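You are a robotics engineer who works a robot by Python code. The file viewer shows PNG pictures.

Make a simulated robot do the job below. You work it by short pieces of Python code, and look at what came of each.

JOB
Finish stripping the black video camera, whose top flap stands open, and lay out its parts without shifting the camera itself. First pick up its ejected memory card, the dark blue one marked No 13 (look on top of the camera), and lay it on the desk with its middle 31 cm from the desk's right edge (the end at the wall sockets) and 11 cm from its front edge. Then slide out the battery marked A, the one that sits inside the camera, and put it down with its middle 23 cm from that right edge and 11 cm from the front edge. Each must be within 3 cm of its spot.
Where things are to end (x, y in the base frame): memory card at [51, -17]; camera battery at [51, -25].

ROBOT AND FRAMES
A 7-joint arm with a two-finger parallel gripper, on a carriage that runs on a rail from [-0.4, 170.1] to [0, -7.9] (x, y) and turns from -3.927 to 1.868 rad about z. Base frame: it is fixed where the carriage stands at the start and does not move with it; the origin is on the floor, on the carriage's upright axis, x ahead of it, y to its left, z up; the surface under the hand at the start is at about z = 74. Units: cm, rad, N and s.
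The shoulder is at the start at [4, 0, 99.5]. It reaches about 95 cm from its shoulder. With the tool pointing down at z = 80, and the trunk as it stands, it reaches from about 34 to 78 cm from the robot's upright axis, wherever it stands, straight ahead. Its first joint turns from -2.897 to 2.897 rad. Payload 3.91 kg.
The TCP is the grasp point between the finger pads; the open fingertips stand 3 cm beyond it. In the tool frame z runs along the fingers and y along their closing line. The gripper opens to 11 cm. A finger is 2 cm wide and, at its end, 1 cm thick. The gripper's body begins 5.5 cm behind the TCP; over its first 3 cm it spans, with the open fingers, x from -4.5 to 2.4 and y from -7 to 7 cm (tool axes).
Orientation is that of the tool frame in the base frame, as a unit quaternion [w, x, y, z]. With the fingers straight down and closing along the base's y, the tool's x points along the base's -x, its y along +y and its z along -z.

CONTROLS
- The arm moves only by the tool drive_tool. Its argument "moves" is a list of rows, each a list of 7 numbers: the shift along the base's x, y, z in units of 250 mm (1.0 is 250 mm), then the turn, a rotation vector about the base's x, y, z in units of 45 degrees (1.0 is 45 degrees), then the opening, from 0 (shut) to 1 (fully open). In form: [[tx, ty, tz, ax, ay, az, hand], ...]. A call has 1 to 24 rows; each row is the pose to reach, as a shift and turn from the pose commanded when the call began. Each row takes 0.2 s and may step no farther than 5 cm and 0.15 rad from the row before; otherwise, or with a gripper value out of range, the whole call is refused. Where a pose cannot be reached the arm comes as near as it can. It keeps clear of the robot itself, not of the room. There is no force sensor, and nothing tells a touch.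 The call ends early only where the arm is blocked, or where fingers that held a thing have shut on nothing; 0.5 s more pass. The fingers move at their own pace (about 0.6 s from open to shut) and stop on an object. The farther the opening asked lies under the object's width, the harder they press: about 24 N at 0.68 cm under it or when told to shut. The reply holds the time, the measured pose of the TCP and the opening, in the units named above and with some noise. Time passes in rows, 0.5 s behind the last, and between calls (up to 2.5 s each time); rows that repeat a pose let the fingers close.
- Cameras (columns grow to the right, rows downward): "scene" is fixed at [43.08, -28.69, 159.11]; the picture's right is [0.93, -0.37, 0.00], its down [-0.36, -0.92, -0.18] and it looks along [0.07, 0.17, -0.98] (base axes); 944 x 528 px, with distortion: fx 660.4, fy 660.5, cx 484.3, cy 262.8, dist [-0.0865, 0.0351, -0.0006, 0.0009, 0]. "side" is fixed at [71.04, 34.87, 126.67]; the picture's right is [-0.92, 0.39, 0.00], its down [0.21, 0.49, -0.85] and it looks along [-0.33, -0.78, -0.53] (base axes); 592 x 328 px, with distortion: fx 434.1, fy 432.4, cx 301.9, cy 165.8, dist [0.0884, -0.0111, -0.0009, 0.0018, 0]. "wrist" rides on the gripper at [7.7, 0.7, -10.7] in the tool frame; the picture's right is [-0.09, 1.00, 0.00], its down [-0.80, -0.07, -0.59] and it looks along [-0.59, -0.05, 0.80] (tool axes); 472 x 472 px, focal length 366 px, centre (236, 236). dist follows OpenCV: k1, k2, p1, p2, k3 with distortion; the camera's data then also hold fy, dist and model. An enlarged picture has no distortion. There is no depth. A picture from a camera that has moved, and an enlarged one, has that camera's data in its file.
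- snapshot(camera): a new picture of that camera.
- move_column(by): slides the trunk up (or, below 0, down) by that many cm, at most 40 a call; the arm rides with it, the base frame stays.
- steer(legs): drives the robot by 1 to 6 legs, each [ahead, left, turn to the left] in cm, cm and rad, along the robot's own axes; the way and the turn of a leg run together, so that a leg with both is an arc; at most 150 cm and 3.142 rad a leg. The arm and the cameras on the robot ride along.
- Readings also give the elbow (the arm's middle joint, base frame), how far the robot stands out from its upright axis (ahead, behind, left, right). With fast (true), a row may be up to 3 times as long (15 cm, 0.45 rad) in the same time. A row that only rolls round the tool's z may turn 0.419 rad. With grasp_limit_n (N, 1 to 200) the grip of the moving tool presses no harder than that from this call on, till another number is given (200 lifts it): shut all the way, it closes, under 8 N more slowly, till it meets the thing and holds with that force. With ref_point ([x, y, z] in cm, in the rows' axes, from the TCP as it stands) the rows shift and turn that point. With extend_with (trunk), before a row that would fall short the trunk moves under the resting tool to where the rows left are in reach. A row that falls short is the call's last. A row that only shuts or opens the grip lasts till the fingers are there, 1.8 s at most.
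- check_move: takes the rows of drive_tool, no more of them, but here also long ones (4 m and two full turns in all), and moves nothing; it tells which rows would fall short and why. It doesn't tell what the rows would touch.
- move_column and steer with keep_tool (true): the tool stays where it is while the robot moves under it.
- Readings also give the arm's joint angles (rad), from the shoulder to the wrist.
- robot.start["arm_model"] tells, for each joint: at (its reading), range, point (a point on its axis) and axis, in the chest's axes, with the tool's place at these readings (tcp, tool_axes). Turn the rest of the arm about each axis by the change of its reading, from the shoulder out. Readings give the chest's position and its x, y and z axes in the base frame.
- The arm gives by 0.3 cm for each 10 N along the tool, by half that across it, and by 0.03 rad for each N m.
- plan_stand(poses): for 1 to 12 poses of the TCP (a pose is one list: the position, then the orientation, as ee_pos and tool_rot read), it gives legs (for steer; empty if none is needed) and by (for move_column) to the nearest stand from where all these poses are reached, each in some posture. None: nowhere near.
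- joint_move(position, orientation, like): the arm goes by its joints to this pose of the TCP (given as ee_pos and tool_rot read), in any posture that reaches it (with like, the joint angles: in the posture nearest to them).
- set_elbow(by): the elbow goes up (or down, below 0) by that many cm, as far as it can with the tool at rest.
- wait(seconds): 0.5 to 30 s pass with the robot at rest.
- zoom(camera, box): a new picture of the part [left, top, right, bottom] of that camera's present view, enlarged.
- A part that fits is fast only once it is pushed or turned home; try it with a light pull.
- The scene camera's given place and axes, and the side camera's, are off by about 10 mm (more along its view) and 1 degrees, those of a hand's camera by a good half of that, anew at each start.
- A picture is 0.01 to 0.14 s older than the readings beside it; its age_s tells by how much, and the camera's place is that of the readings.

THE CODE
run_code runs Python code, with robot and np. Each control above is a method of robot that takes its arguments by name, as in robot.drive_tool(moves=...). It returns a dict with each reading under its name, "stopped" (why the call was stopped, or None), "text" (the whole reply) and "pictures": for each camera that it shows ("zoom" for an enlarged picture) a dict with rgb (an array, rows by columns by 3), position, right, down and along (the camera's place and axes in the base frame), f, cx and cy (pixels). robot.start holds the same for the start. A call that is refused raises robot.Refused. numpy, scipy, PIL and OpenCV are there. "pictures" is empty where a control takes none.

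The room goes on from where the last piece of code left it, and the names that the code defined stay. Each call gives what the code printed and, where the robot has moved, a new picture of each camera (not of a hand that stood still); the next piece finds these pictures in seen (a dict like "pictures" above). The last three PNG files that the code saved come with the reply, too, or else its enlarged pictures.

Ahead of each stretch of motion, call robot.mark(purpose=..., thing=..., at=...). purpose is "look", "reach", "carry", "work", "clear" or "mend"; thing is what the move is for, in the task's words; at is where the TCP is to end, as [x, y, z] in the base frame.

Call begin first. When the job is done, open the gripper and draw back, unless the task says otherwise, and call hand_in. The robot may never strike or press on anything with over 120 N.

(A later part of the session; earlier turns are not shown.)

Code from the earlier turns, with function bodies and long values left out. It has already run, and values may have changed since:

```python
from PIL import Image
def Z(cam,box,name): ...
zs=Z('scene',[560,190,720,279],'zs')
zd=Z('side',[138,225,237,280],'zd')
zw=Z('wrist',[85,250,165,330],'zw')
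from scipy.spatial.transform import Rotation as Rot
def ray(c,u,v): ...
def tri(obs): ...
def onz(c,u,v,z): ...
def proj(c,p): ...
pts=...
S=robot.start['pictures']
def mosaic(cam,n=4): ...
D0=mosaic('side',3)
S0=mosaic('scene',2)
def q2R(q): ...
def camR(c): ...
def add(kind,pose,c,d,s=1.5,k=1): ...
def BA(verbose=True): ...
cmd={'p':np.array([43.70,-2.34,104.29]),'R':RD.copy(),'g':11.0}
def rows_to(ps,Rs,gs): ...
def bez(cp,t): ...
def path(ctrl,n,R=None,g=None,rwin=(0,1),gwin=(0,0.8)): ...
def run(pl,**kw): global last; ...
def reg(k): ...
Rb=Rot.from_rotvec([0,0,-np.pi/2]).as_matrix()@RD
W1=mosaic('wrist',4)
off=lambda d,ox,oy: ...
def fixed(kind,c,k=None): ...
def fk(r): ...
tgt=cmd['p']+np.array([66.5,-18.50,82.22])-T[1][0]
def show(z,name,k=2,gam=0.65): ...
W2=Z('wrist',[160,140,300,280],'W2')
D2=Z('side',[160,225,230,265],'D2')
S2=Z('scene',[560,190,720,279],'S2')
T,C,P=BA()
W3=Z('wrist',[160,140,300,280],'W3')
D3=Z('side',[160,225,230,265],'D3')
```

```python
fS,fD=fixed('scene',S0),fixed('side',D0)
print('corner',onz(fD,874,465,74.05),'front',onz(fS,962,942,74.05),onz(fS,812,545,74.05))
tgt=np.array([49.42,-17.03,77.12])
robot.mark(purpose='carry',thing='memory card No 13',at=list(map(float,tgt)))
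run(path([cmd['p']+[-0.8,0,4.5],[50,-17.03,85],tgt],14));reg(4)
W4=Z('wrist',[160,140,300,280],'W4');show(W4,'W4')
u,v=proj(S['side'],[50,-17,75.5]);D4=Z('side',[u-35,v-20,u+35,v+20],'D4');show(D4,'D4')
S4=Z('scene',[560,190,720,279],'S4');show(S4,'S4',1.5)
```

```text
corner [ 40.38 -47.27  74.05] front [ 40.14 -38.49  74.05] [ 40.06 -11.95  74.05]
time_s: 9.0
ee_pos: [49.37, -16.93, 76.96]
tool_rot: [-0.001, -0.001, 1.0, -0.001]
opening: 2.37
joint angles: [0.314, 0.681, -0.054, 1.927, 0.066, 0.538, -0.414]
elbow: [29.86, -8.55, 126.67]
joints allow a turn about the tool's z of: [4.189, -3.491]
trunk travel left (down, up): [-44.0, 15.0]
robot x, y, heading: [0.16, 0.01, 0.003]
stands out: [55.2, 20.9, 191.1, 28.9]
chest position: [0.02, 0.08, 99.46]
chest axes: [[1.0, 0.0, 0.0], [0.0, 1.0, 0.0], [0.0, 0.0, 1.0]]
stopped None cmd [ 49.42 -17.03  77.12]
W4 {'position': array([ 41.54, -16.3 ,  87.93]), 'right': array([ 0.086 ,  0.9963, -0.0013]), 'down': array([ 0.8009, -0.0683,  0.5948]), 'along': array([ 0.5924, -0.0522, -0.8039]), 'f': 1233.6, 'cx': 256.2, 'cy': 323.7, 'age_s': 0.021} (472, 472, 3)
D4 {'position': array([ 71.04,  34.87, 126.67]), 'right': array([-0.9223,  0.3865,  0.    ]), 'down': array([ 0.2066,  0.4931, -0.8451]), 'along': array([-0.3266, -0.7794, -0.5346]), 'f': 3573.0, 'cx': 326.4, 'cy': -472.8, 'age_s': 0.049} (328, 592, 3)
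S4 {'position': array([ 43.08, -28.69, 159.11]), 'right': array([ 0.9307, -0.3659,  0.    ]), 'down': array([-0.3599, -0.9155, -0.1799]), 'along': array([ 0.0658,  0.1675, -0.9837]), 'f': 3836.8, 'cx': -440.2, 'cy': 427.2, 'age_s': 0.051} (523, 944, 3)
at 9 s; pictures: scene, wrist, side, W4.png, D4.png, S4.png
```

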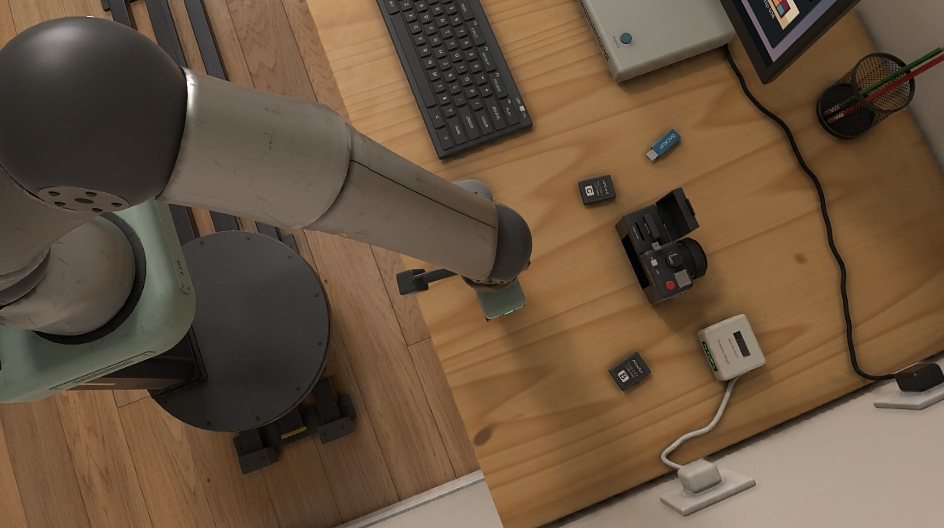

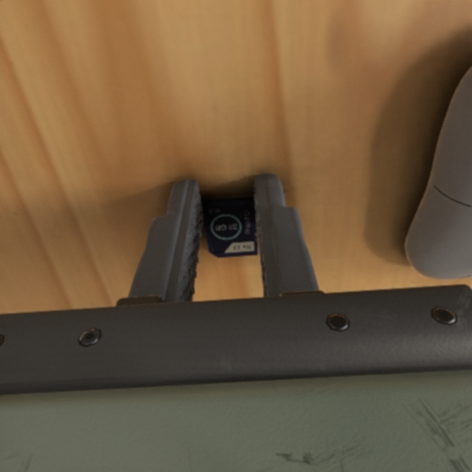

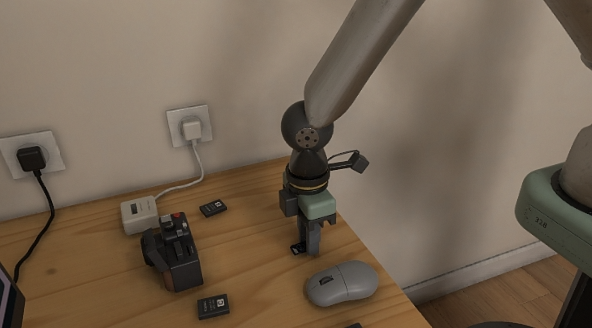

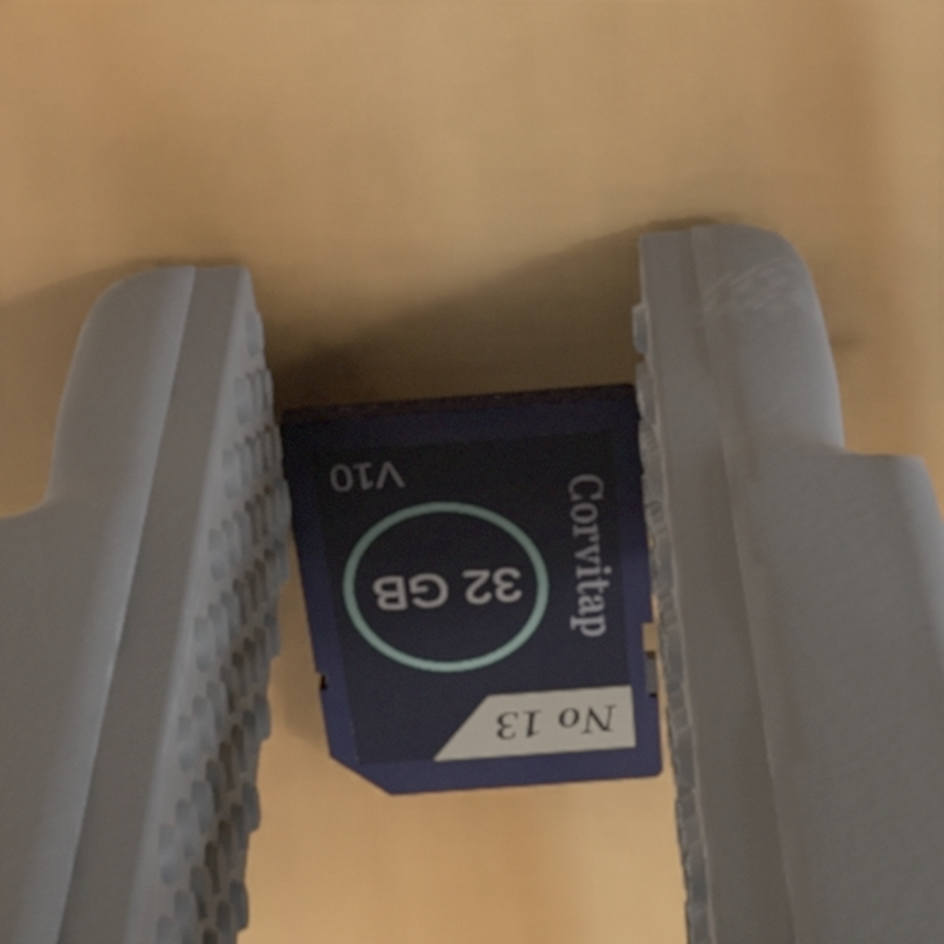

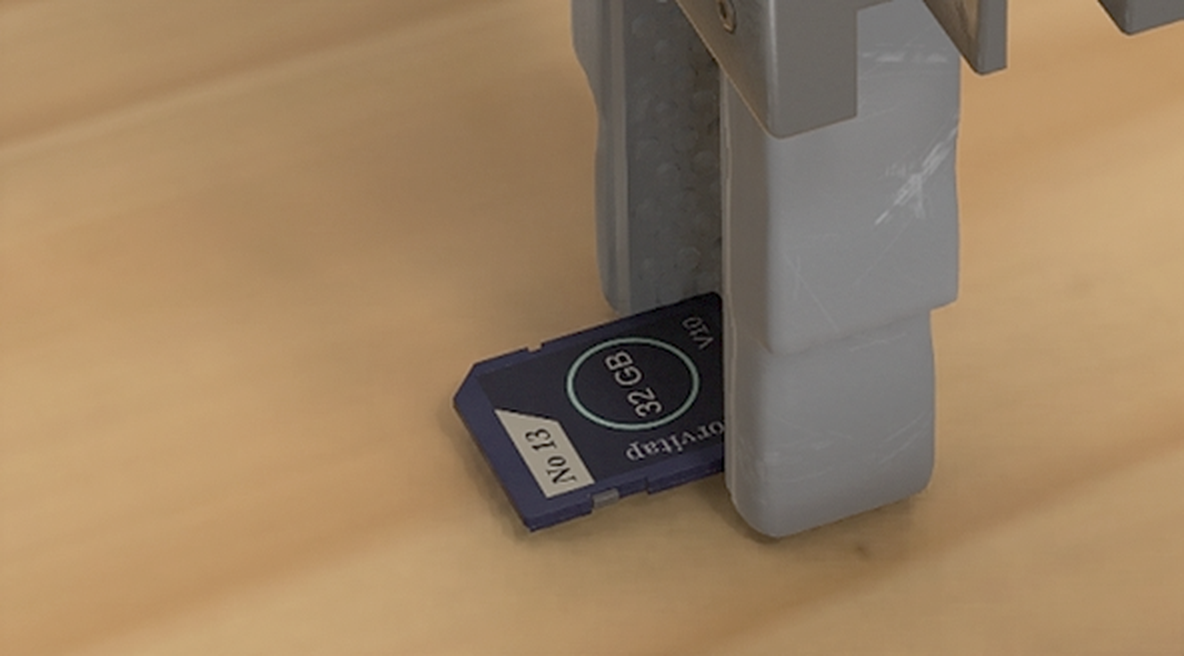

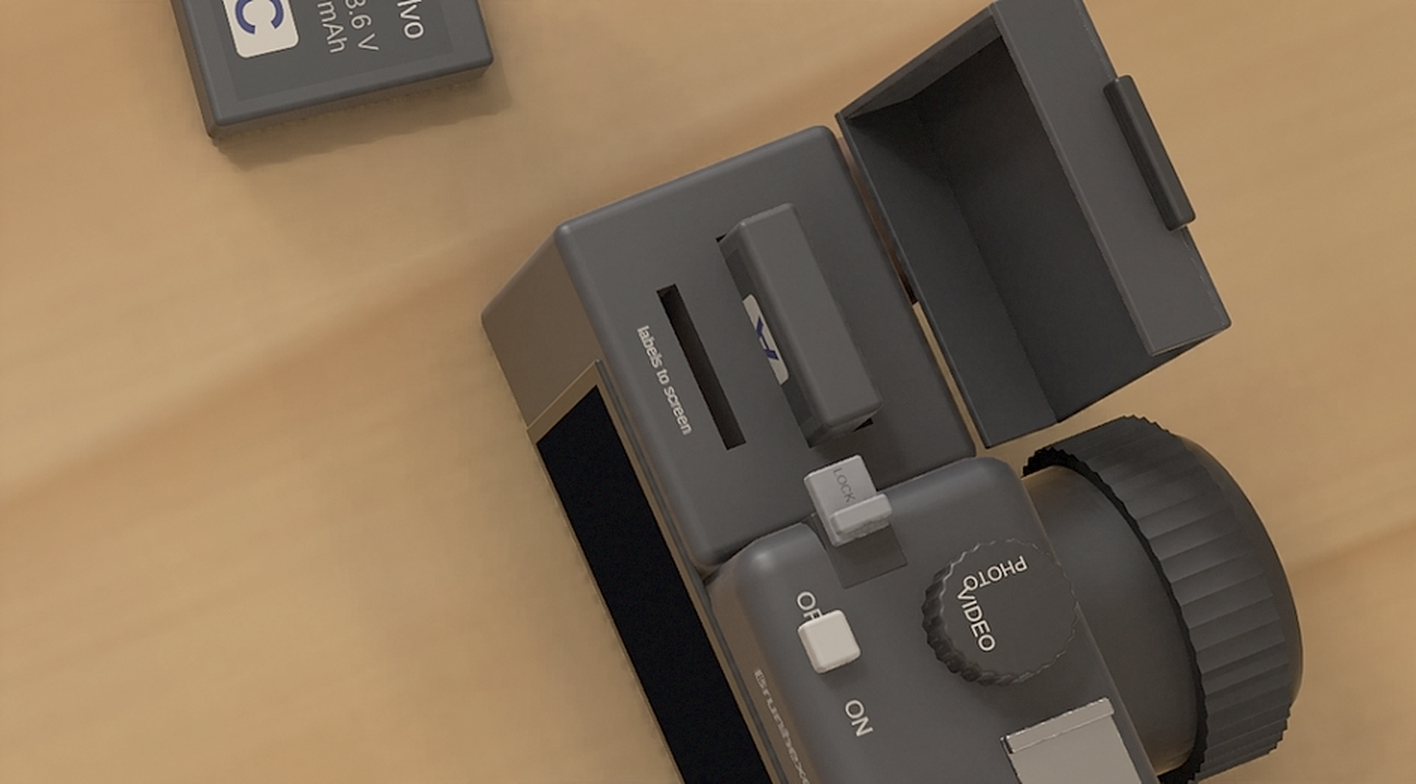

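```python
fs,fd,fw,f1,f2=fixed('scene',zs),fixed('side',zd),fixed('wrist',zw,0),fixed('wrist',W1,1),fixed('wrist',W2,2)
for k,(a,b) in {'hinge+y':((558,78),(378,512)),'rim+y':((663,1),(221,287)),'rim-y':((768,236),(167,29)),'lock+y,+x':((573,303),(470,131)),'lock+y,-x':((536,316),(533,117)),'dial':((672,405),(382,-5))}.items():
    print(k,tri([(fs,*a),(fd,b[0]/2,b[1]/2)]))
for k,w in {'bat +y back':(638,587),'bat -y back':(425,598),'bat +y front':(641,631),'bat -y front':(431,646)}.items():
    a,b,c=pts[k];print(k,tri([(fs,*a),(fd,b[0]/2,b[1]/2),(fw,c[0]/2,c[1]/2),(f1,w[0]+400,w[1]+300)]))
fd2=fixed('side',D2)
print('slot -x+y',tri([(fs,716/1.5,238/1.5),(fd2,412/2,557/2),(f2,727/2,783/2)]))
print('slot -x-y',tri([(fs,809/1.5,447/1.5),(f2,286/2,815/2)]),onz(fs,809/1.5,447/1.5,79.48))
print('slot +x-y',onz(fs,873/1.5,423/1.5,79.48),onz(fd2,248/2,366/2,79.48))
print('slot +x+y',onz(fd2,307/2,587/2,79.48))
print('battery C',[onz(f1,u+400,v+300,75.0) for u,v in [(931,93),(887,357),(1066,366)]])
f3=fixed('wrist',W3,2)
for u,v in [(640,232),(830,330),(845,450),(925,460)]:
    o,d=ray(f3,u/2,v/2);o=T[2][1].T@(o-T[2][0]);d=T[2][1].T@d;print('finger',(o+d*(0.9-o[0])/d[0]).round(2))
print('dot',tri([(fixed('side',D4),860/2,551/2),(fixed('scene',S0),959,528)]))
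```

```text
hinge+y (array([ 72.16, -15.93,  79.49]), [0.03, 0.03])
rim+y (array([ 73.26, -15.89,  83.73]), [0.02, 0.02])
rim-y (array([ 73.26, -21.13,  83.68]), [0.0, 0.0])
lock+y,+x (array([ 69.93, -20.71,  81.1 ]), [0.01, 0.01])
lock+y,-x (array([ 69.11, -20.69,  81.07]), [0.01, 0.01])
dial (array([ 70.67, -23.43,  81.61]), [0.1, 0.1])
bat +y back (array([ 69.91, -17.03,  80.52]), [0.01, 0.01, 0.03, 0.02])
bat -y back (array([ 69.88, -20.12,  80.49]), [0.1, 0.03, 0.09, 0.07])
bat +y front (array([ 70.64, -17.02,  80.55]), [0.02, 0.02, 0.04, 0.02])
bat -y front (array([ 70.67, -20.14,  80.51]), [0.09, 0.04, 0.04, 0.06])
slot -x+y (array([ 69.86, -16.94,  79.48]), [0.01, 0.0, 0.01])
slot -x-y (array([ 69.86, -20.19,  79.5 ]), [0.01, 0.01]) [ 69.86 -20.2   79.48]
slot +x-y [ 70.85 -20.21  79.48] [ 70.84 -20.17  79.48]
slot +x+y [ 70.82 -16.93  79.48]
battery C [array([ 65.03, -12.09,  75.  ]), array([ 69.32, -12.5 ,  75.  ]), array([69.74, -9.47, 75.  ])]
finger [0.9  1.26 3.15]
finger [0.9  2.31 1.69]
finger [0.9  2.24 0.35]
finger [0.9  2.65 0.19]
dot (array([ 49.34, -14.35,  74.1 ]), [0.01, 0.01])
at 9 s; pictures: none, as the robot has not moved
```

```python
robot.mark(purpose='clear',thing='memory card No 13',at=list(map(float,cmd['p'])))
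run(([cmd['p']],[cmd['R']],[3.4]))
robot.mark(purpose='reach',thing='battery A',at=[70.3,-18.6,82.7])
pl=path([cmd['p']+[0,0,12],[69,-18.6,91],[70.3,-18.66,84.6]],20,R=Rb,g=1.55,rwin=(0.17,0.97),gwin=(0.35,0.7))
print(np.round(pl[0],1).tolist());print(robot.check_move(moves=rows_to(*pl))['text'])
run(pl);reg(5)
W5=Z('wrist',[160,120,300,260],'W5');show(W5,'W5')
D5=Z('side',[145,222,215,262],'D5');show(D5,'D5')
S5=Z('scene',[560,190,720,279],'S5');show(S5,'S5',1.5)
```

```text
time_s: 9.5
ee_pos: [49.38, -16.94, 77.01]
tool_rot: [-0.001, -0.001, 1.0, -0.001]
opening: 3.36
joint angles: [0.314, 0.679, -0.054, 1.927, 0.065, 0.538, -0.414]
elbow: [29.48, -8.34, 126.57]
joints allow a turn about the tool's z of: [4.189, -3.491]
trunk travel left (down, up): [-44.0, 15.0]
robot x, y, heading: [0.16, 0.01, 0.003]
stands out: [55.2, 20.9, 191.1, 28.9]
chest position: [0.02, 0.08, 99.46]
chest axes: [[1.0, 0.0, 0.0], [0.0, 1.0, 0.0], [0.0, 0.0, 1.0]]
stopped None cmd [ 49.42 -17.03  77.12]
[[49.4, -17.0, 77.3], [49.4, -17.0, 77.9], [49.6, -17.0, 78.8], [49.8, -17.1, 80.0], [50.4, -17.1, 81.4], [51.3, -17.2, 82.8], [52.5, -17.3, 84.2], [54.0, -17.4, 85.5], [55.8, -17.5, 86.5], [57.8, -17.7, 87.3], [59.8, -17.9, 87.9], [61.8, -18.0, 88.2], [63.8, -18.2, 88.2], [65.7, -18.3, 88.0], [67.3, -18.4, 87.6], [68.6, -18.5, 86.9], [69.5, -18.6, 86.1], [70.0, -18.6, 85.3], [70.3, -18.7, 84.8], [70.3, -18.7, 84.6]]
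every row is in reach
time_s: 13.8
ee_pos: [70.43, -18.75, 84.61]
tool_rot: [0.001, 0.708, 0.706, -0.002]
opening: 1.56
joint angles: [0.098, 1.056, -0.4, 0.956, 0.368, 1.192, 1.127]
elbow: [38.56, -4.74, 115.05]
joints allow a turn about the tool's z of: [2.094, -4.538]
trunk travel left (down, up): [-44.0, 15.0]
robot x, y, heading: [0.16, 0.01, 0.003]
stands out: [76.0, 20.9, 191.1, 28.9]
chest position: [0.03, 0.08, 99.46]
chest axes: [[1.0, 0.0, -0.0002], [0.0, 1.0, 0.0], [0.0002, 0.0, 1.0]]
stopped None cmd [ 70.3  -18.66  84.6 ]
W5 {'position': array([ 71.03, -10.91,  95.32]), 'right': array([ 0.996 , -0.0887, -0.0021]), 'down': array([-0.0699, -0.799 ,  0.5973]), 'along': array([-0.0546, -0.5948, -0.802 ]), 'f': 1233.6, 'cx': 256.2, 'cy': 391.1, 'age_s': 0.018} (472, 472, 3)
D5 {'position': array([ 71.04,  34.87, 126.67]), 'right': array([-0.9223,  0.3865,  0.    ]), 'down': array([ 0.2066,  0.4931, -0.8451]), 'along': array([-0.3266, -0.7794, -0.5346]), 'f': 3551.4, 'cx': 1284.7, 'cy': -456.8, 'age_s': 0.046} (328, 592, 3)
S5 {'position': array([ 43.08, -28.69, 159.11]), 'right': array([ 0.9307, -0.3659,  0.    ]), 'down': array([-0.3599, -0.9155, -0.1799]), 'along': array([ 0.0658,  0.1675, -0.9837]), 'f': 3836.8, 'cx': -440.2, 'cy': 427.2, 'age_s': 0.048} (523, 944, 3)
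at 14 s; pictures: scene, wrist, side, W5.png, D5.png, S5.png
```

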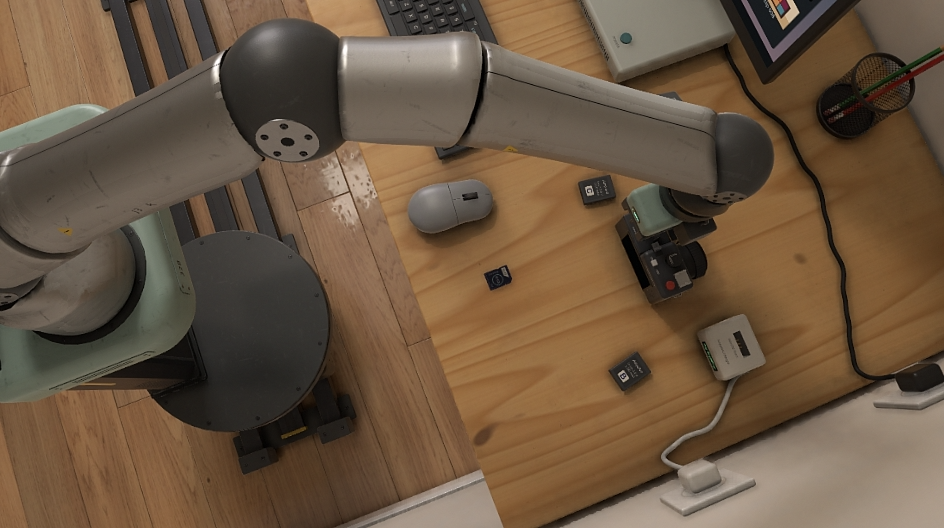

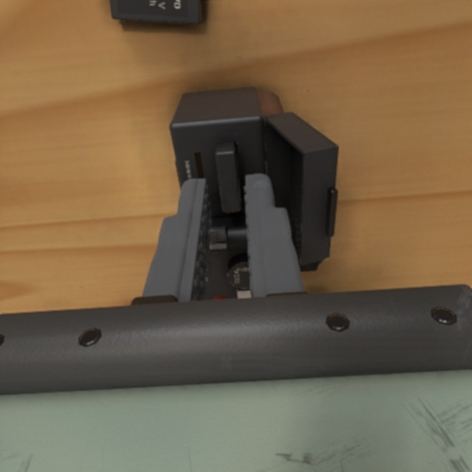

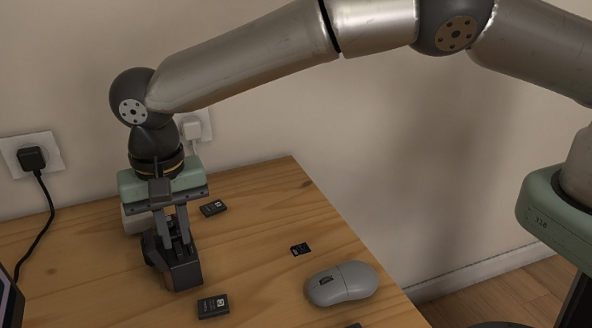

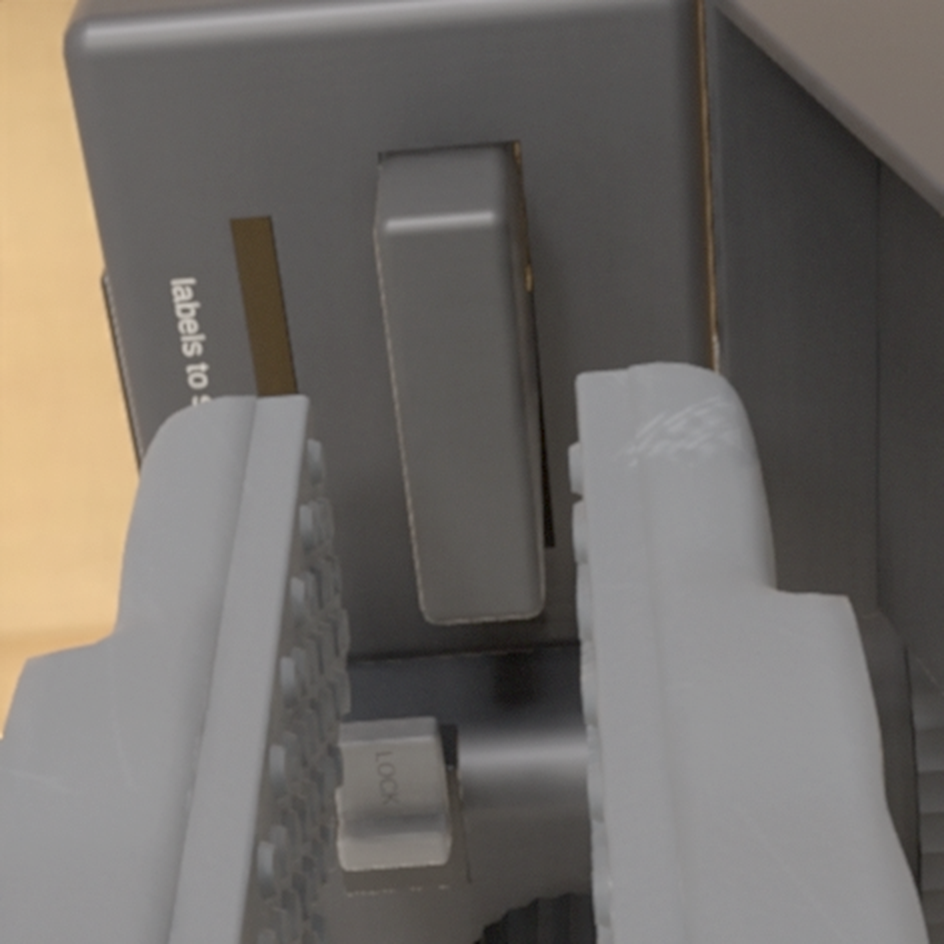

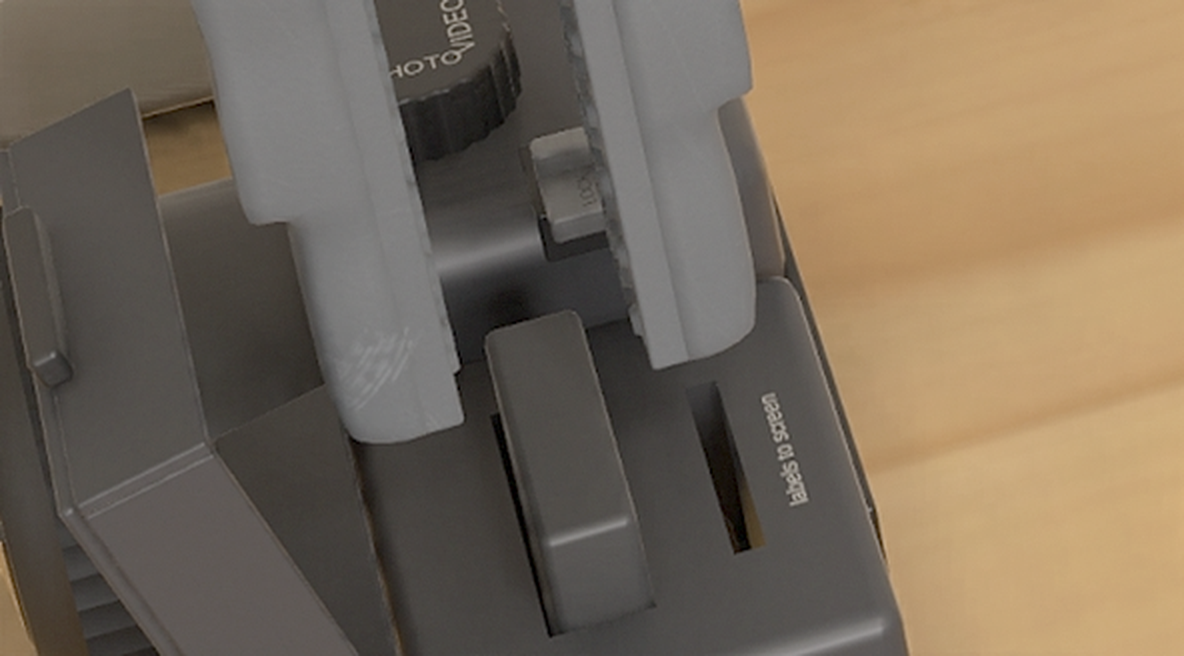

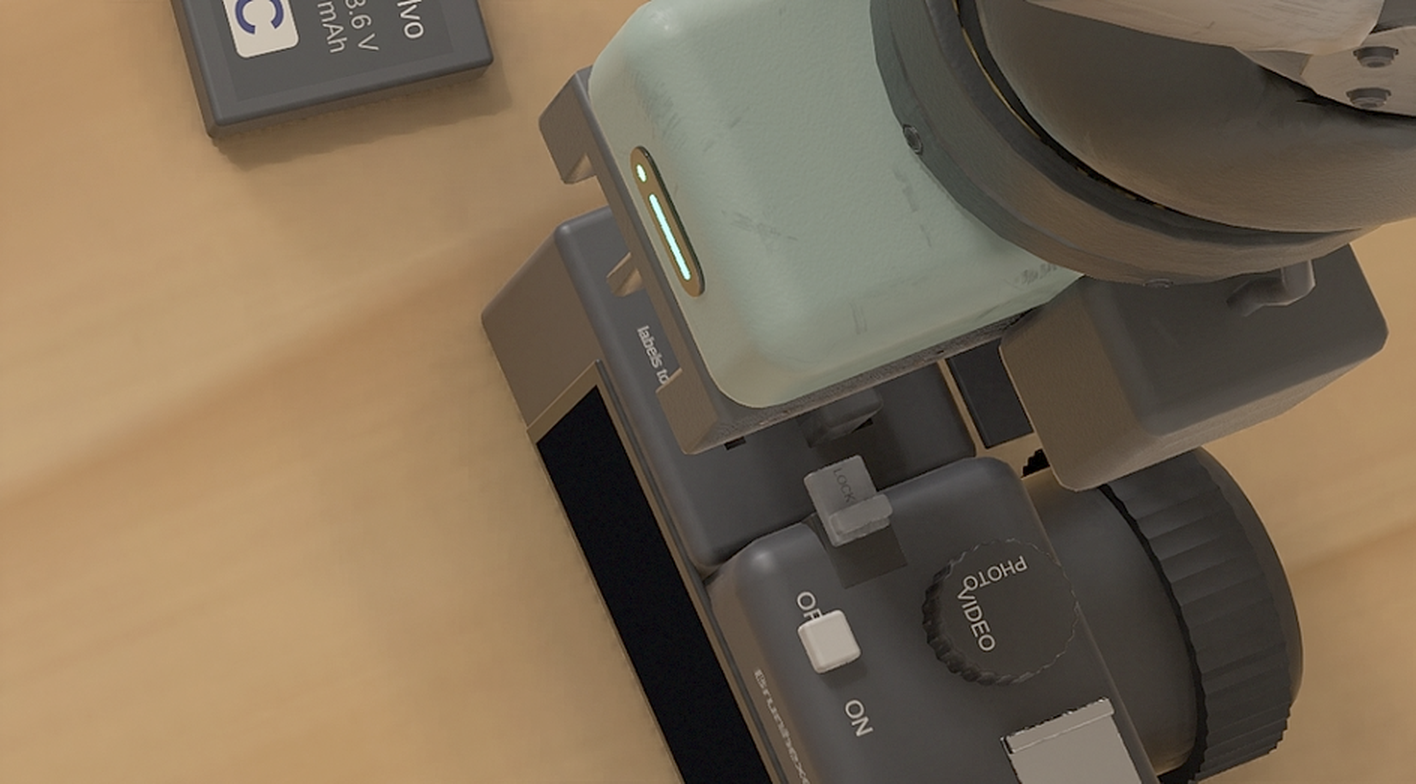

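```python
add('wrist',5,W5,{'F-+':(307,395),'F++':(578,374),'q-+':(377,153),'q++':(521,140),'q+-':(554,546),'k-+':(230,220),'k++':(271,216)},3,2)
add('side',5,D5,{'F-+':(653,369),'F++':(464,422),'q-+':(656,606),'q++':(550,637),'q+-':(490,416),'k-+':(765,545),'k++':(735,554)},3,2)
add('scene',4,S4,{'q-+':(716,238),'q--':(809,447),'q+-':(873,423),'k-+':(656,291),'k++':(676,284)},3,1.5)
add('wrist',2,W2,{'q-+':(727,783),'q--':(286,815)},4,2)
T,C,P=BA()
f5=fixed('wrist',W5,5);d5=fixed('side',D5)
zt=P['q-+'][2]+1.02
E=[onz(f5,u/2,v/2,zt) for u,v in [(374,232),(420,605),(509,220),(545,600)]]
print('battery edges',E);bc=np.mean(E,0);print('centre',bc,'in tool',(T[5][1].T@(bc-T[5][0])).round(2))
print('side top',[onz(d5,u/2,v/2,zt) for u,v in [(485,340),(537,545),(582,318),(640,520)]])
print('tool rot err',Rot.from_matrix(T[5][1]@Rb.T).as_rotvec())
print('finger outer',onz(d5,332/2,395/2,T[5][0][2]-2.4),'hinge',onz(f5,722/2,300/2,79.5))
```

```text
cost 19.9937292206963
scene [-0.03   0.302 -0.457 -0.006 -0.015  0.002] 
side [ 0.898  0.11  -0.151 -0.008 -0.013 -0.007] 
he [ 0.372  0.254 -0.42  -0.008  0.006 -0.004] 
w,desk,op [ 0.956 74.061  0.08 ] [0.01 0.11 0.01]
pose 0 [ 43.68  -2.37 104.31] [0.003 0.009 0.004 0.001 0.    0.   ]
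pose 1 [ 66.45 -18.51  86.48] [ 0.038 -0.083  0.028 -0.001 -0.001 -0.   ]
pose 2 [ 66.45 -18.64  82.3 ] [ 0.02  -0.007 -0.026 -0.    -0.     0.   ]
pose 3 [ 66.43 -18.64  82.35] [ 0. -0.  0.  0. -0. -0.]
pose 4 [ 49.37 -16.93  76.96] [ 0.  0.  0.  0. -0.  0.]
pose 5 [ 70.35 -18.67  84.6 ] [-0.085  0.077 -0.005  0.001  0.001  0.   ]
A+ [ 69.91 -17.95  79.94] [0.11 0.04 0.13]
A- [ 69.88 -19.26  79.95] [0.12 0.05 0.14]
B [ 60.95 -34.45  74.95] [0.09 0.11 0.15]
C [ 66.37 -10.59  74.96] [0.06 0.05 0.09]
cCorv [ 66.52 -17.4   79.54] [0.05 0.04 0.08]
cNo [ 69.68 -17.45  79.6 ] [0.06 0.05 0.08]
cV10 [ 66.44 -19.79  79.6 ] [0.05 0.05 0.08]
cam back+y top [ 68.   -16.07  79.27] [0.06 0.06 0.09]
circ [ 67.84 -18.84  79.65] [0.05 0.04 0.08]
d_dot [ 49.36 -14.39  74.06] [0.07 0.08 0.11]
d_k1 [ 41.74 -34.88  74.06] [0.12 0.14 0.11]
d_k2 [ 89.56 -29.21  74.06] [0.12 0.14 0.11]
k++ [ 69.12 -17.41  79.42] [0.04 0.05 0.06]
k-+ [ 68.83 -17.41  79.43] [0.04 0.05 0.06]
kb [62.34  3.17 75.36] [0.18 0.1  0.31]
l1 [ 69.33 -19.07  79.67] [0.05 0.04 0.06]
l2 [ 69.35 -17.64  79.67] [0.05 0.04 0.06]
mouse [48.86 -6.04 77.79] [0.07 0.07 0.11]
q++ [ 70.91 -17.01  79.42] [0.04 0.06 0.08]
q+- [ 70.91 -20.27  79.43] [0.04 0.05 0.07]
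q-+ [ 69.92 -16.99  79.45] [0.04 0.04 0.05]
q-- [ 69.92 -20.25  79.48] [0.08 0.04 0.12]
red [ 69.22 -26.24  81.03] [0.08 0.1  0.13]
s1 [ 57.89 -48.35  90.02] [0.13 0.15 0.19]
s2 [ 66.16 -48.39  90.06] [0.13 0.14 0.18]
scrB [ 67.68 -18.23  74.82] [0.09 0.05 0.15]
sw [ 68.5  -23.01  81.16] [0.07 0.08 0.1 ]
battery edges [array([ 69.92, -17.14,  80.47]), array([ 69.91, -20.07,  80.47]), array([ 70.82, -17.13,  80.47]), array([ 70.83, -20.11,  80.47])]
centre [ 70.37   -18.6125  80.47  ] in tool [0.07 0.03 4.13]
side top [array([ 70.81, -20.13,  80.47]), array([ 70.83, -17.1 ,  80.47]), array([ 69.91, -20.07,  80.47]), array([ 69.9 , -17.04,  80.47])]
tool rot err [-0.00339486  0.00201905 -0.00259736]
finger outer [ 72.26 -17.89  82.2 ] hinge [ 72.26 -18.3   79.5 ]
at 14 s; pictures: none, as the robot has not moved
```

```python
tgt=cmd['p']+np.array([0.02,0.05,-1.94])
robot.mark(purpose='reach',thing='battery A',at=list(map(float,tgt)))
run(path([tgt],4))
run(([cmd['p']],[cmd['R']],[0.0]),grasp_limit_n=15);reg(6)
W6=Z('wrist',[160,120,300,260],'W6');show(W6,'W6')
D6=Z('side',[145,228,215,268],'D6');show(D6,'D6')
S6=Z('scene',[560,190,720,279],'S6');show(S6,'S6',1.5)
```

```text
time_s: 14.9
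ee_pos: [70.3, -18.58, 82.7]
tool_rot: [0.001, 0.707, 0.707, -0.002]
opening: 1.56
joint angles: [0.098, 1.077, -0.393, 0.967, 0.374, 1.159, 1.124]
elbow: [38.69, -4.39, 114.53]
joints allow a turn about the tool's z of: [2.094, -4.538]
trunk travel left (down, up): [-44.0, 15.0]
robot x, y, heading: [0.16, 0.01, 0.003]
stands out: [76.0, 20.9, 191.1, 28.9]
chest position: [0.03, 0.08, 99.46]
chest axes: [[1.0, 0.0, -0.0001], [0.0, 1.0, 0.0], [0.0001, 0.0, 1.0]]
stopped None cmd [ 70.32 -18.61  82.66]
time_s: 15.8
ee_pos: [70.3, -18.57, 82.7]
tool_rot: [0.001, 0.706, 0.708, -0.002]
opening: 0.84
joint angles: [0.098, 1.077, -0.393, 0.965, 0.372, 1.161, 1.124]
elbow: [38.69, -4.39, 114.53]
joints allow a turn about the tool's z of: [2.094, -4.538]
trunk travel left (down, up): [-44.0, 15.0]
robot x, y, heading: [0.16, 0.01, 0.003]
stands out: [76.0, 20.9, 191.1, 28.9]
chest position: [0.02, 0.08, 99.46]
chest axes: [[1.0, 0.0, 0.0], [0.0, 1.0, 0.0], [0.0, 0.0, 1.0]]
stopped None cmd [ 70.32 -18.61  82.66]
W6 {'position': array([ 70.98, -10.94,  93.46]), 'right': array([ 0.9963, -0.0853, -0.0029]), 'down': array([-0.0665, -0.7982,  0.5987]), 'along': array([-0.0533, -0.5963, -0.801 ]), 'f': 1233.6, 'cx': 256.2, 'cy': 391.1, 'age_s': 0.024} (472, 472, 3)
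D6 {'position': array([ 71.04,  34.87, 126.67]), 'right': array([-0.9223,  0.3865,  0.    ]), 'down': array([ 0.2066,  0.4931, -0.8451]), 'along': array([-0.3266, -0.7794, -0.5346]), 'f': 3551.4, 'cx': 1284.0, 'cy': -505.6, 'age_s': 0.018} (328, 592, 3)
S6 {'position': array([ 43.08, -28.69, 159.11]), 'right': array([ 0.9307, -0.3659,  0.    ]), 'down': array([-0.3599, -0.9155, -0.1799]), 'along': array([ 0.0658,  0.1675, -0.9837]), 'f': 3836.8, 'cx': -440.2, 'cy': 427.2, 'age_s': 0.053} (523, 944, 3)
at 16 s; pictures: scene, wrist, side, W6.png, D6.png, S6.png
```

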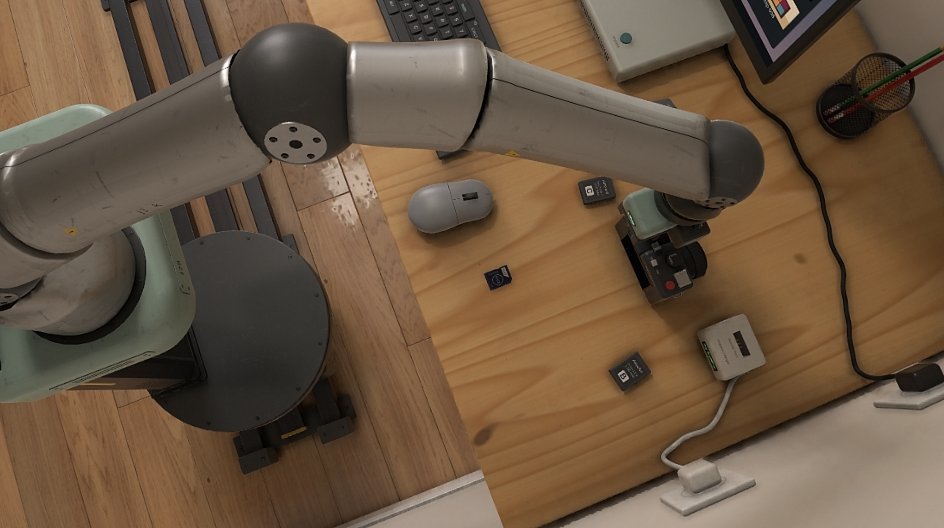

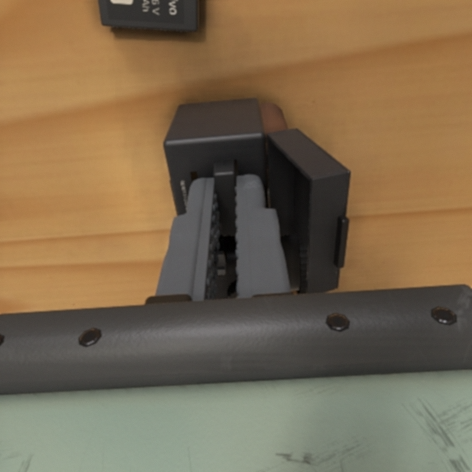

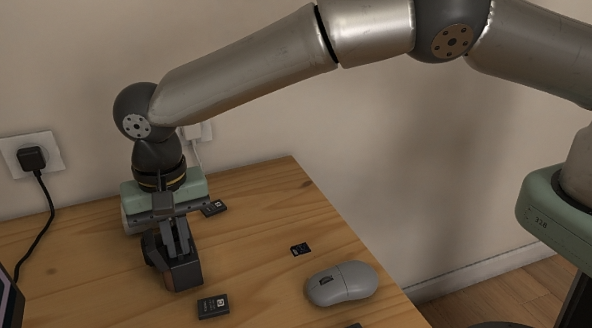

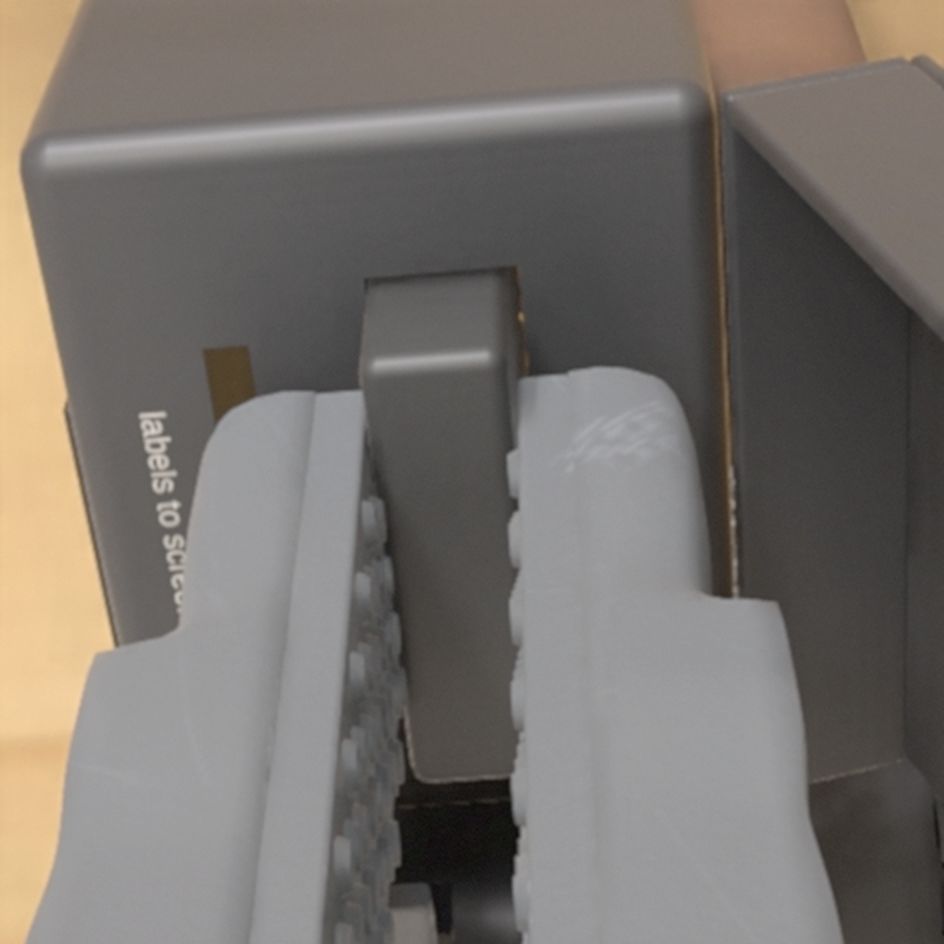

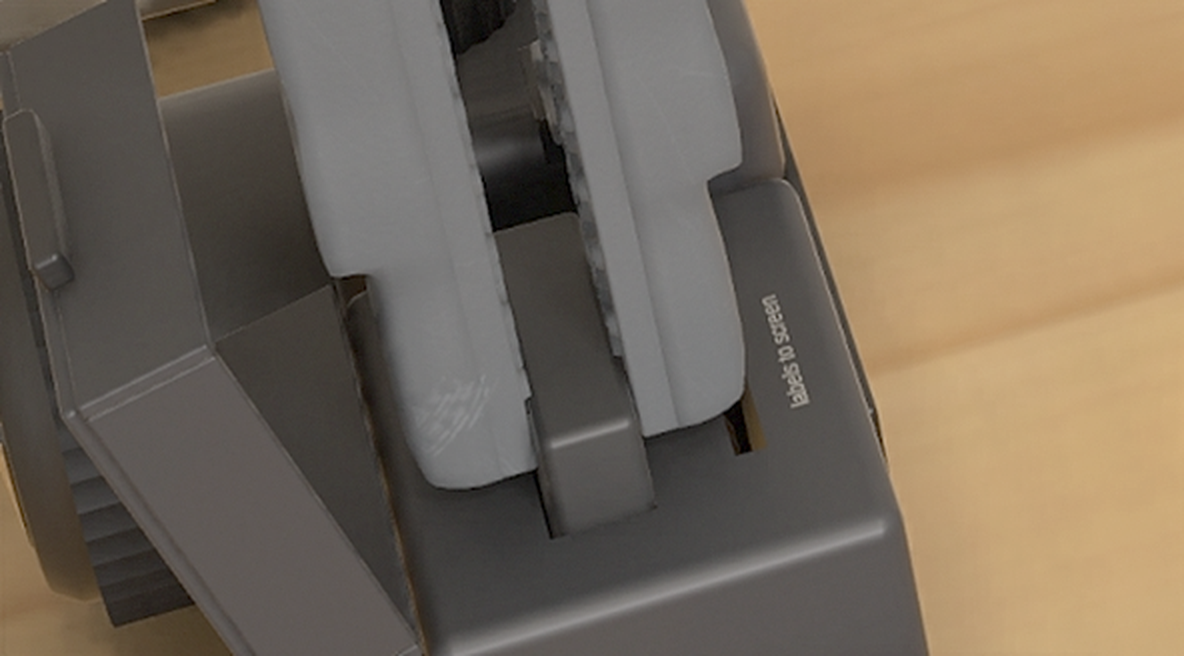

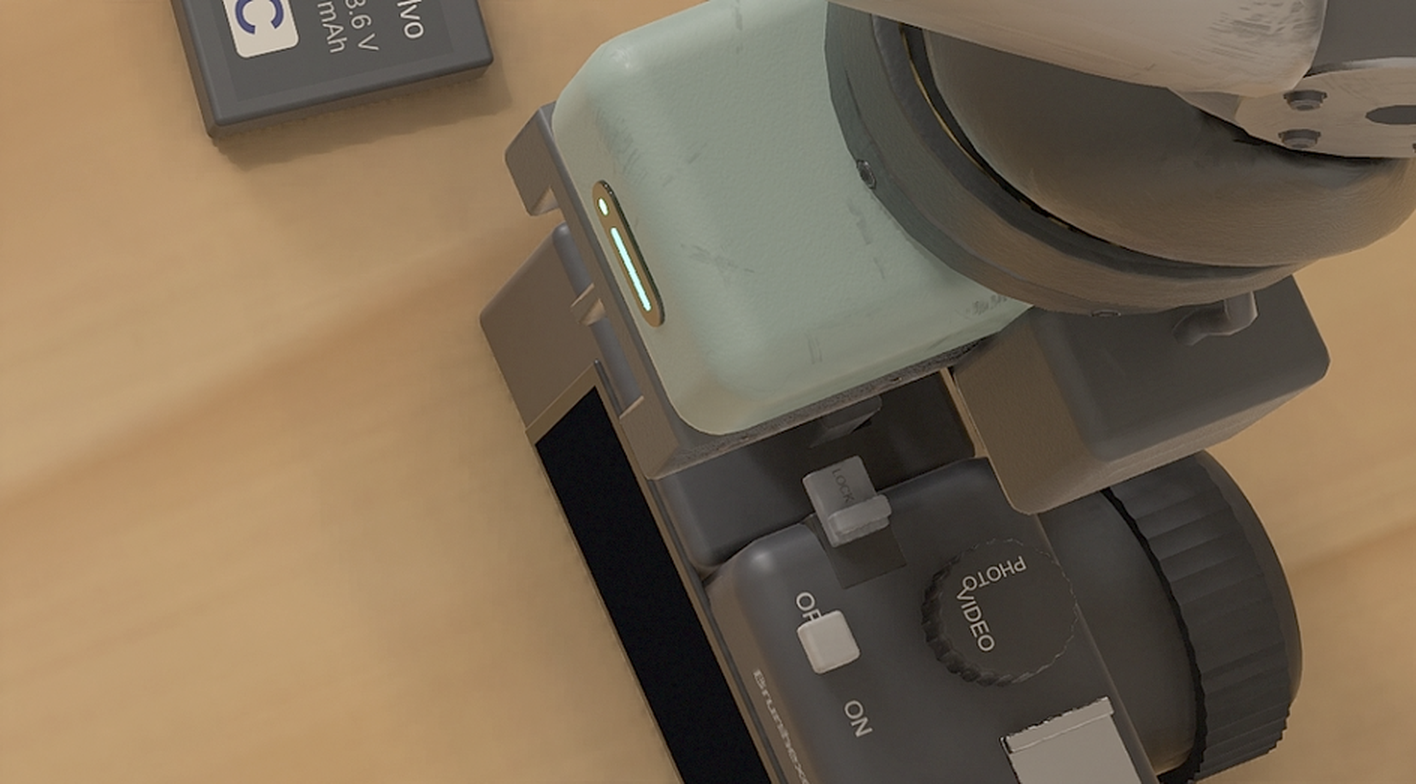

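```python
pg=cmd['p'].copy()
robot.mark(purpose='work',thing='battery A',at=list(map(float,pg+[0,0,4.8])))
run(path([pg+[0,0,1.0]],5));reg(7)
W7=Z('wrist',[160,90,300,230],'W7');show(W7,'W7')
D7=Z('side',[145,228,215,268],'D7');show(D7,'D7')
```

```text
time_s: 17.2
ee_pos: [70.36, -18.42, 83.62]
tool_rot: [0.001, 0.707, 0.707, -0.002]
opening: 0.84
joint angles: [0.096, 1.065, -0.394, 0.963, 0.37, 1.175, 1.126]
elbow: [38.45, -4.82, 114.5]
joints allow a turn about the tool's z of: [2.094, -4.538]
trunk travel left (down, up): [-44.0, 15.0]
robot x, y, heading: [0.16, 0.01, 0.003]
stands out: [76.0, 20.9, 191.1, 28.9]
chest position: [0.02, 0.08, 99.46]
chest axes: [[1.0, 0.0, 0.0], [0.0, 1.0, 0.0], [0.0, 0.0, 1.0]]
stopped None cmd [ 70.32 -18.61  83.66]
W7 {'position': array([ 71.04, -10.76,  94.51]), 'right': array([ 0.9963, -0.0861, -0.0016]), 'down': array([-0.0681, -0.7985,  0.5982]), 'along': array([-0.0528, -0.5958, -0.8014]), 'f': 1233.6, 'cx': 256.2, 'cy': 492.2, 'age_s': 0.028} (472, 472, 3)
D7 {'position': array([ 71.04,  34.87, 126.67]), 'right': array([-0.9223,  0.3865,  0.    ]), 'down': array([ 0.2066,  0.4931, -0.8451]), 'along': array([-0.3266, -0.7794, -0.5346]), 'f': 3551.4, 'cx': 1284.0, 'cy': -505.6, 'age_s': 0.022} (328, 592, 3)
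at 17 s; pictures: scene, wrist, side, W7.png, D7.png
```

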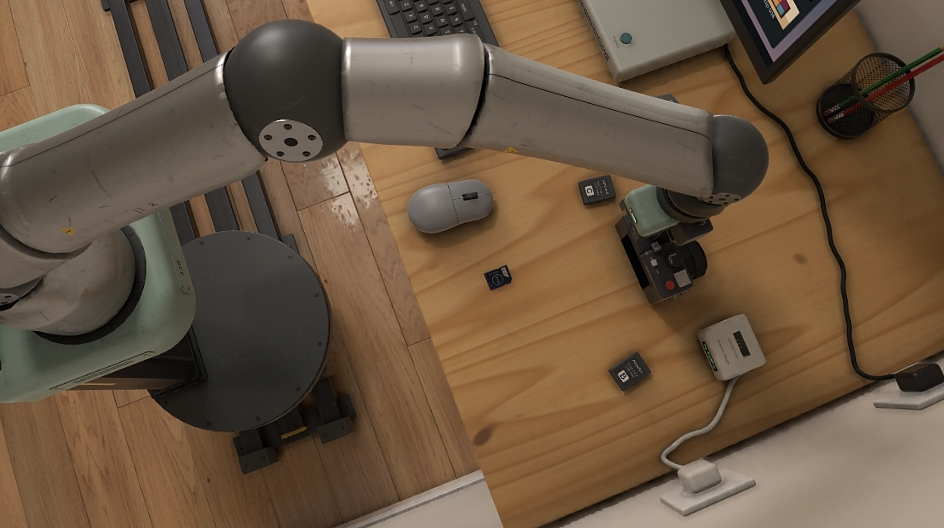

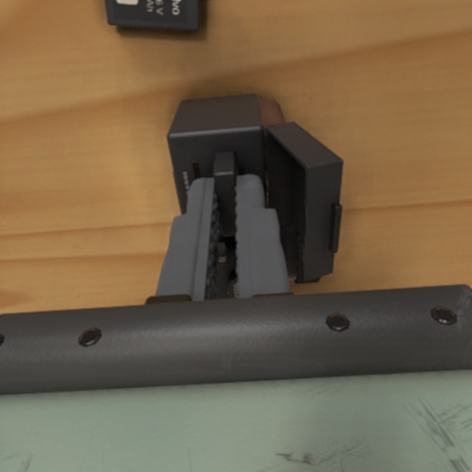

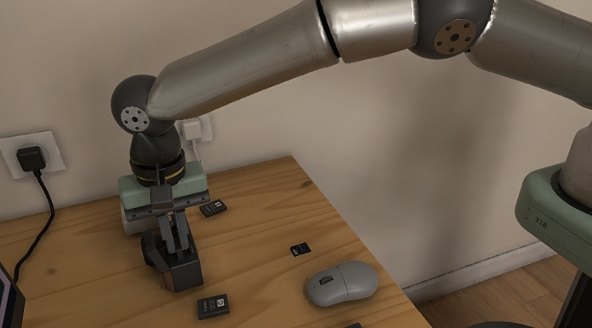

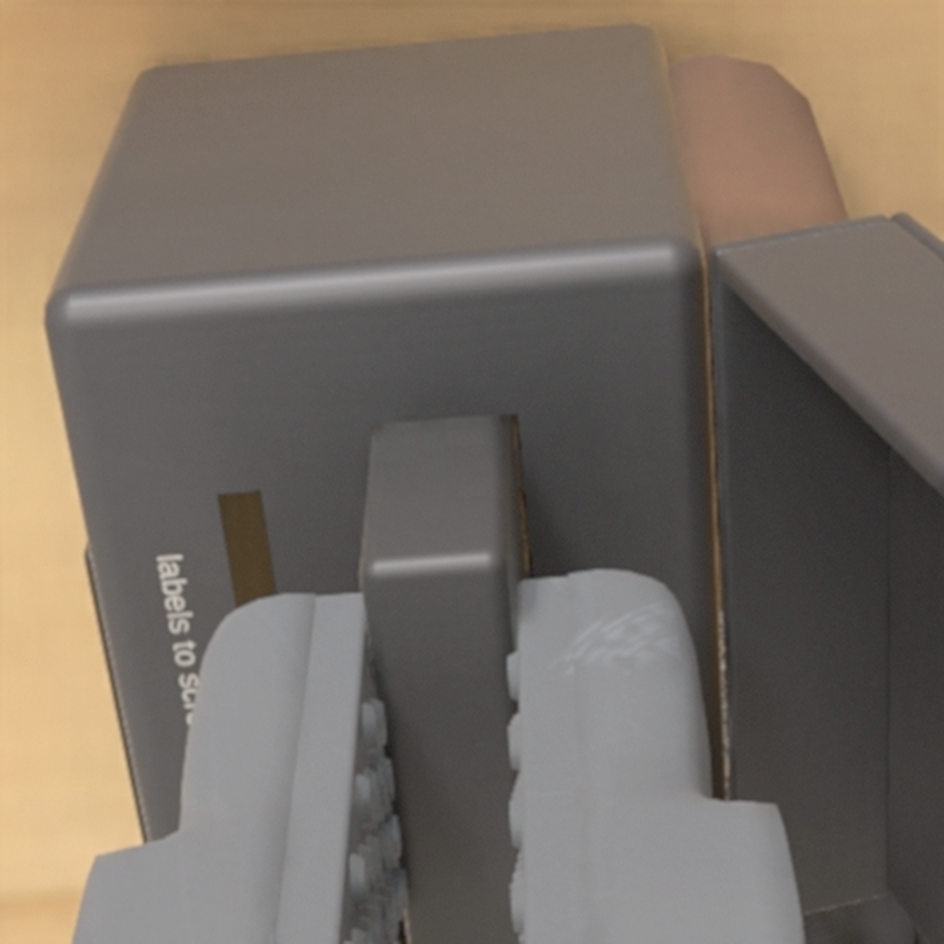

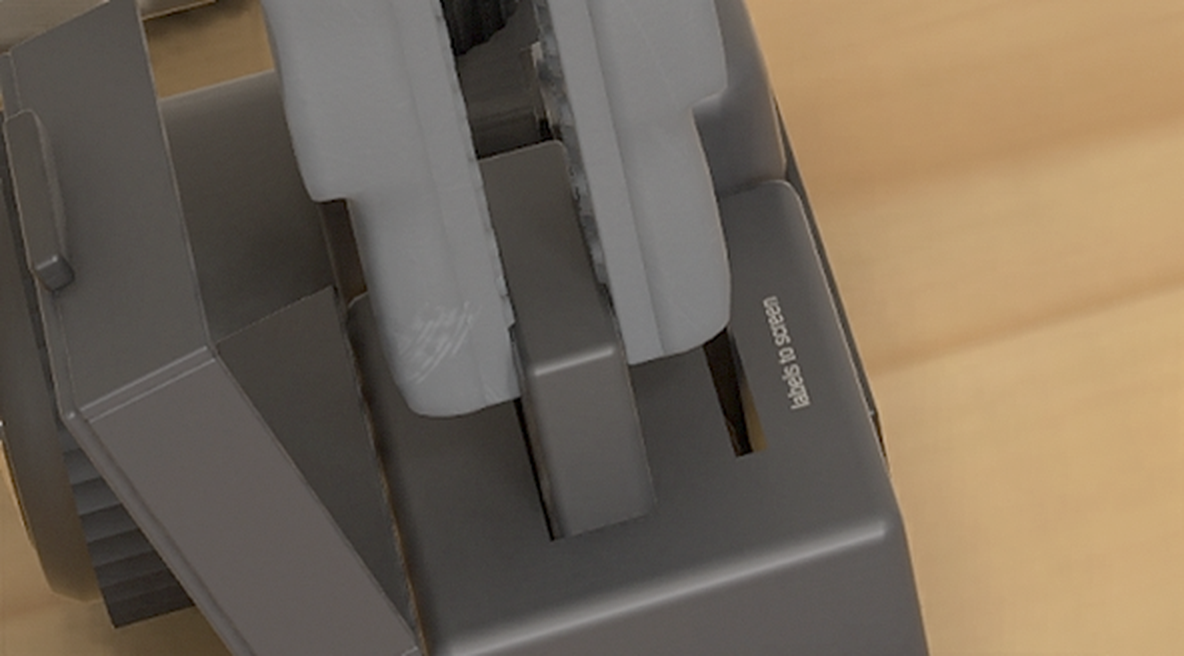

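```python
robot.mark(purpose='work',thing='battery A',at=list(map(float,pg+[0,0,5.6])))
run(path([pg+[0.02,-0.02,5.6]],9));reg(8)
W8=Z('wrist',[160,90,300,230],'W8');show(W8,'W8')
D8=Z('side',[125,205,225,262],'D8');show(D8,'D8')
S8=Z('scene',[560,190,720,279],'S8');show(S8,'S8',1.5)
```

```text
time_s: 19.3
ee_pos: [70.38, -18.66, 88.2]
tool_rot: [0.001, 0.707, 0.707, -0.002]
opening: 0.84
joint angles: [0.099, 1.016, -0.403, 0.93, 0.354, 1.255, 1.134]
elbow: [37.67, -4.45, 116.36]
joints allow a turn about the tool's z of: [2.094, -4.538]
trunk travel left (down, up): [-44.0, 15.0]
robot x, y, heading: [0.16, 0.01, 0.003]
stands out: [76.0, 20.9, 191.1, 28.9]
chest position: [0.02, 0.08, 99.46]
chest axes: [[1.0, 0.0, 0.0], [0.0, 1.0, 0.0], [0.0, 0.0, 1.0]]
stopped None cmd [ 70.34 -18.63  88.26]
W8 {'position': array([ 71.  , -10.98,  98.99]), 'right': array([ 0.9962, -0.0878, -0.0009]), 'down': array([-0.0698, -0.7981,  0.5985]), 'along': array([-0.0532, -0.5961, -0.8012]), 'f': 1233.6, 'cx': 256.2, 'cy': 492.2, 'age_s': 0.034} (472, 472, 3)
D8 {'position': array([ 71.04,  34.87, 126.67]), 'right': array([-0.9223,  0.3865,  0.    ]), 'down': array([ 0.2066,  0.4931, -0.8451]), 'along': array([-0.3266, -0.7794, -0.5346]), 'f': 2494.5, 'cx': 1017.7, 'cy': -223.6, 'age_s': 0.028} (328, 592, 3)
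S8 {'position': array([ 43.08, -28.69, 159.11]), 'right': array([ 0.9307, -0.3659,  0.    ]), 'down': array([-0.3599, -0.9155, -0.1799]), 'along': array([ 0.0658,  0.1675, -0.9837]), 'f': 3836.8, 'cx': -440.2, 'cy': 427.2, 'age_s': 0.03} (523, 944, 3)
at 19 s; pictures: scene, wrist, side, W8.png, D8.png, S8.png
```

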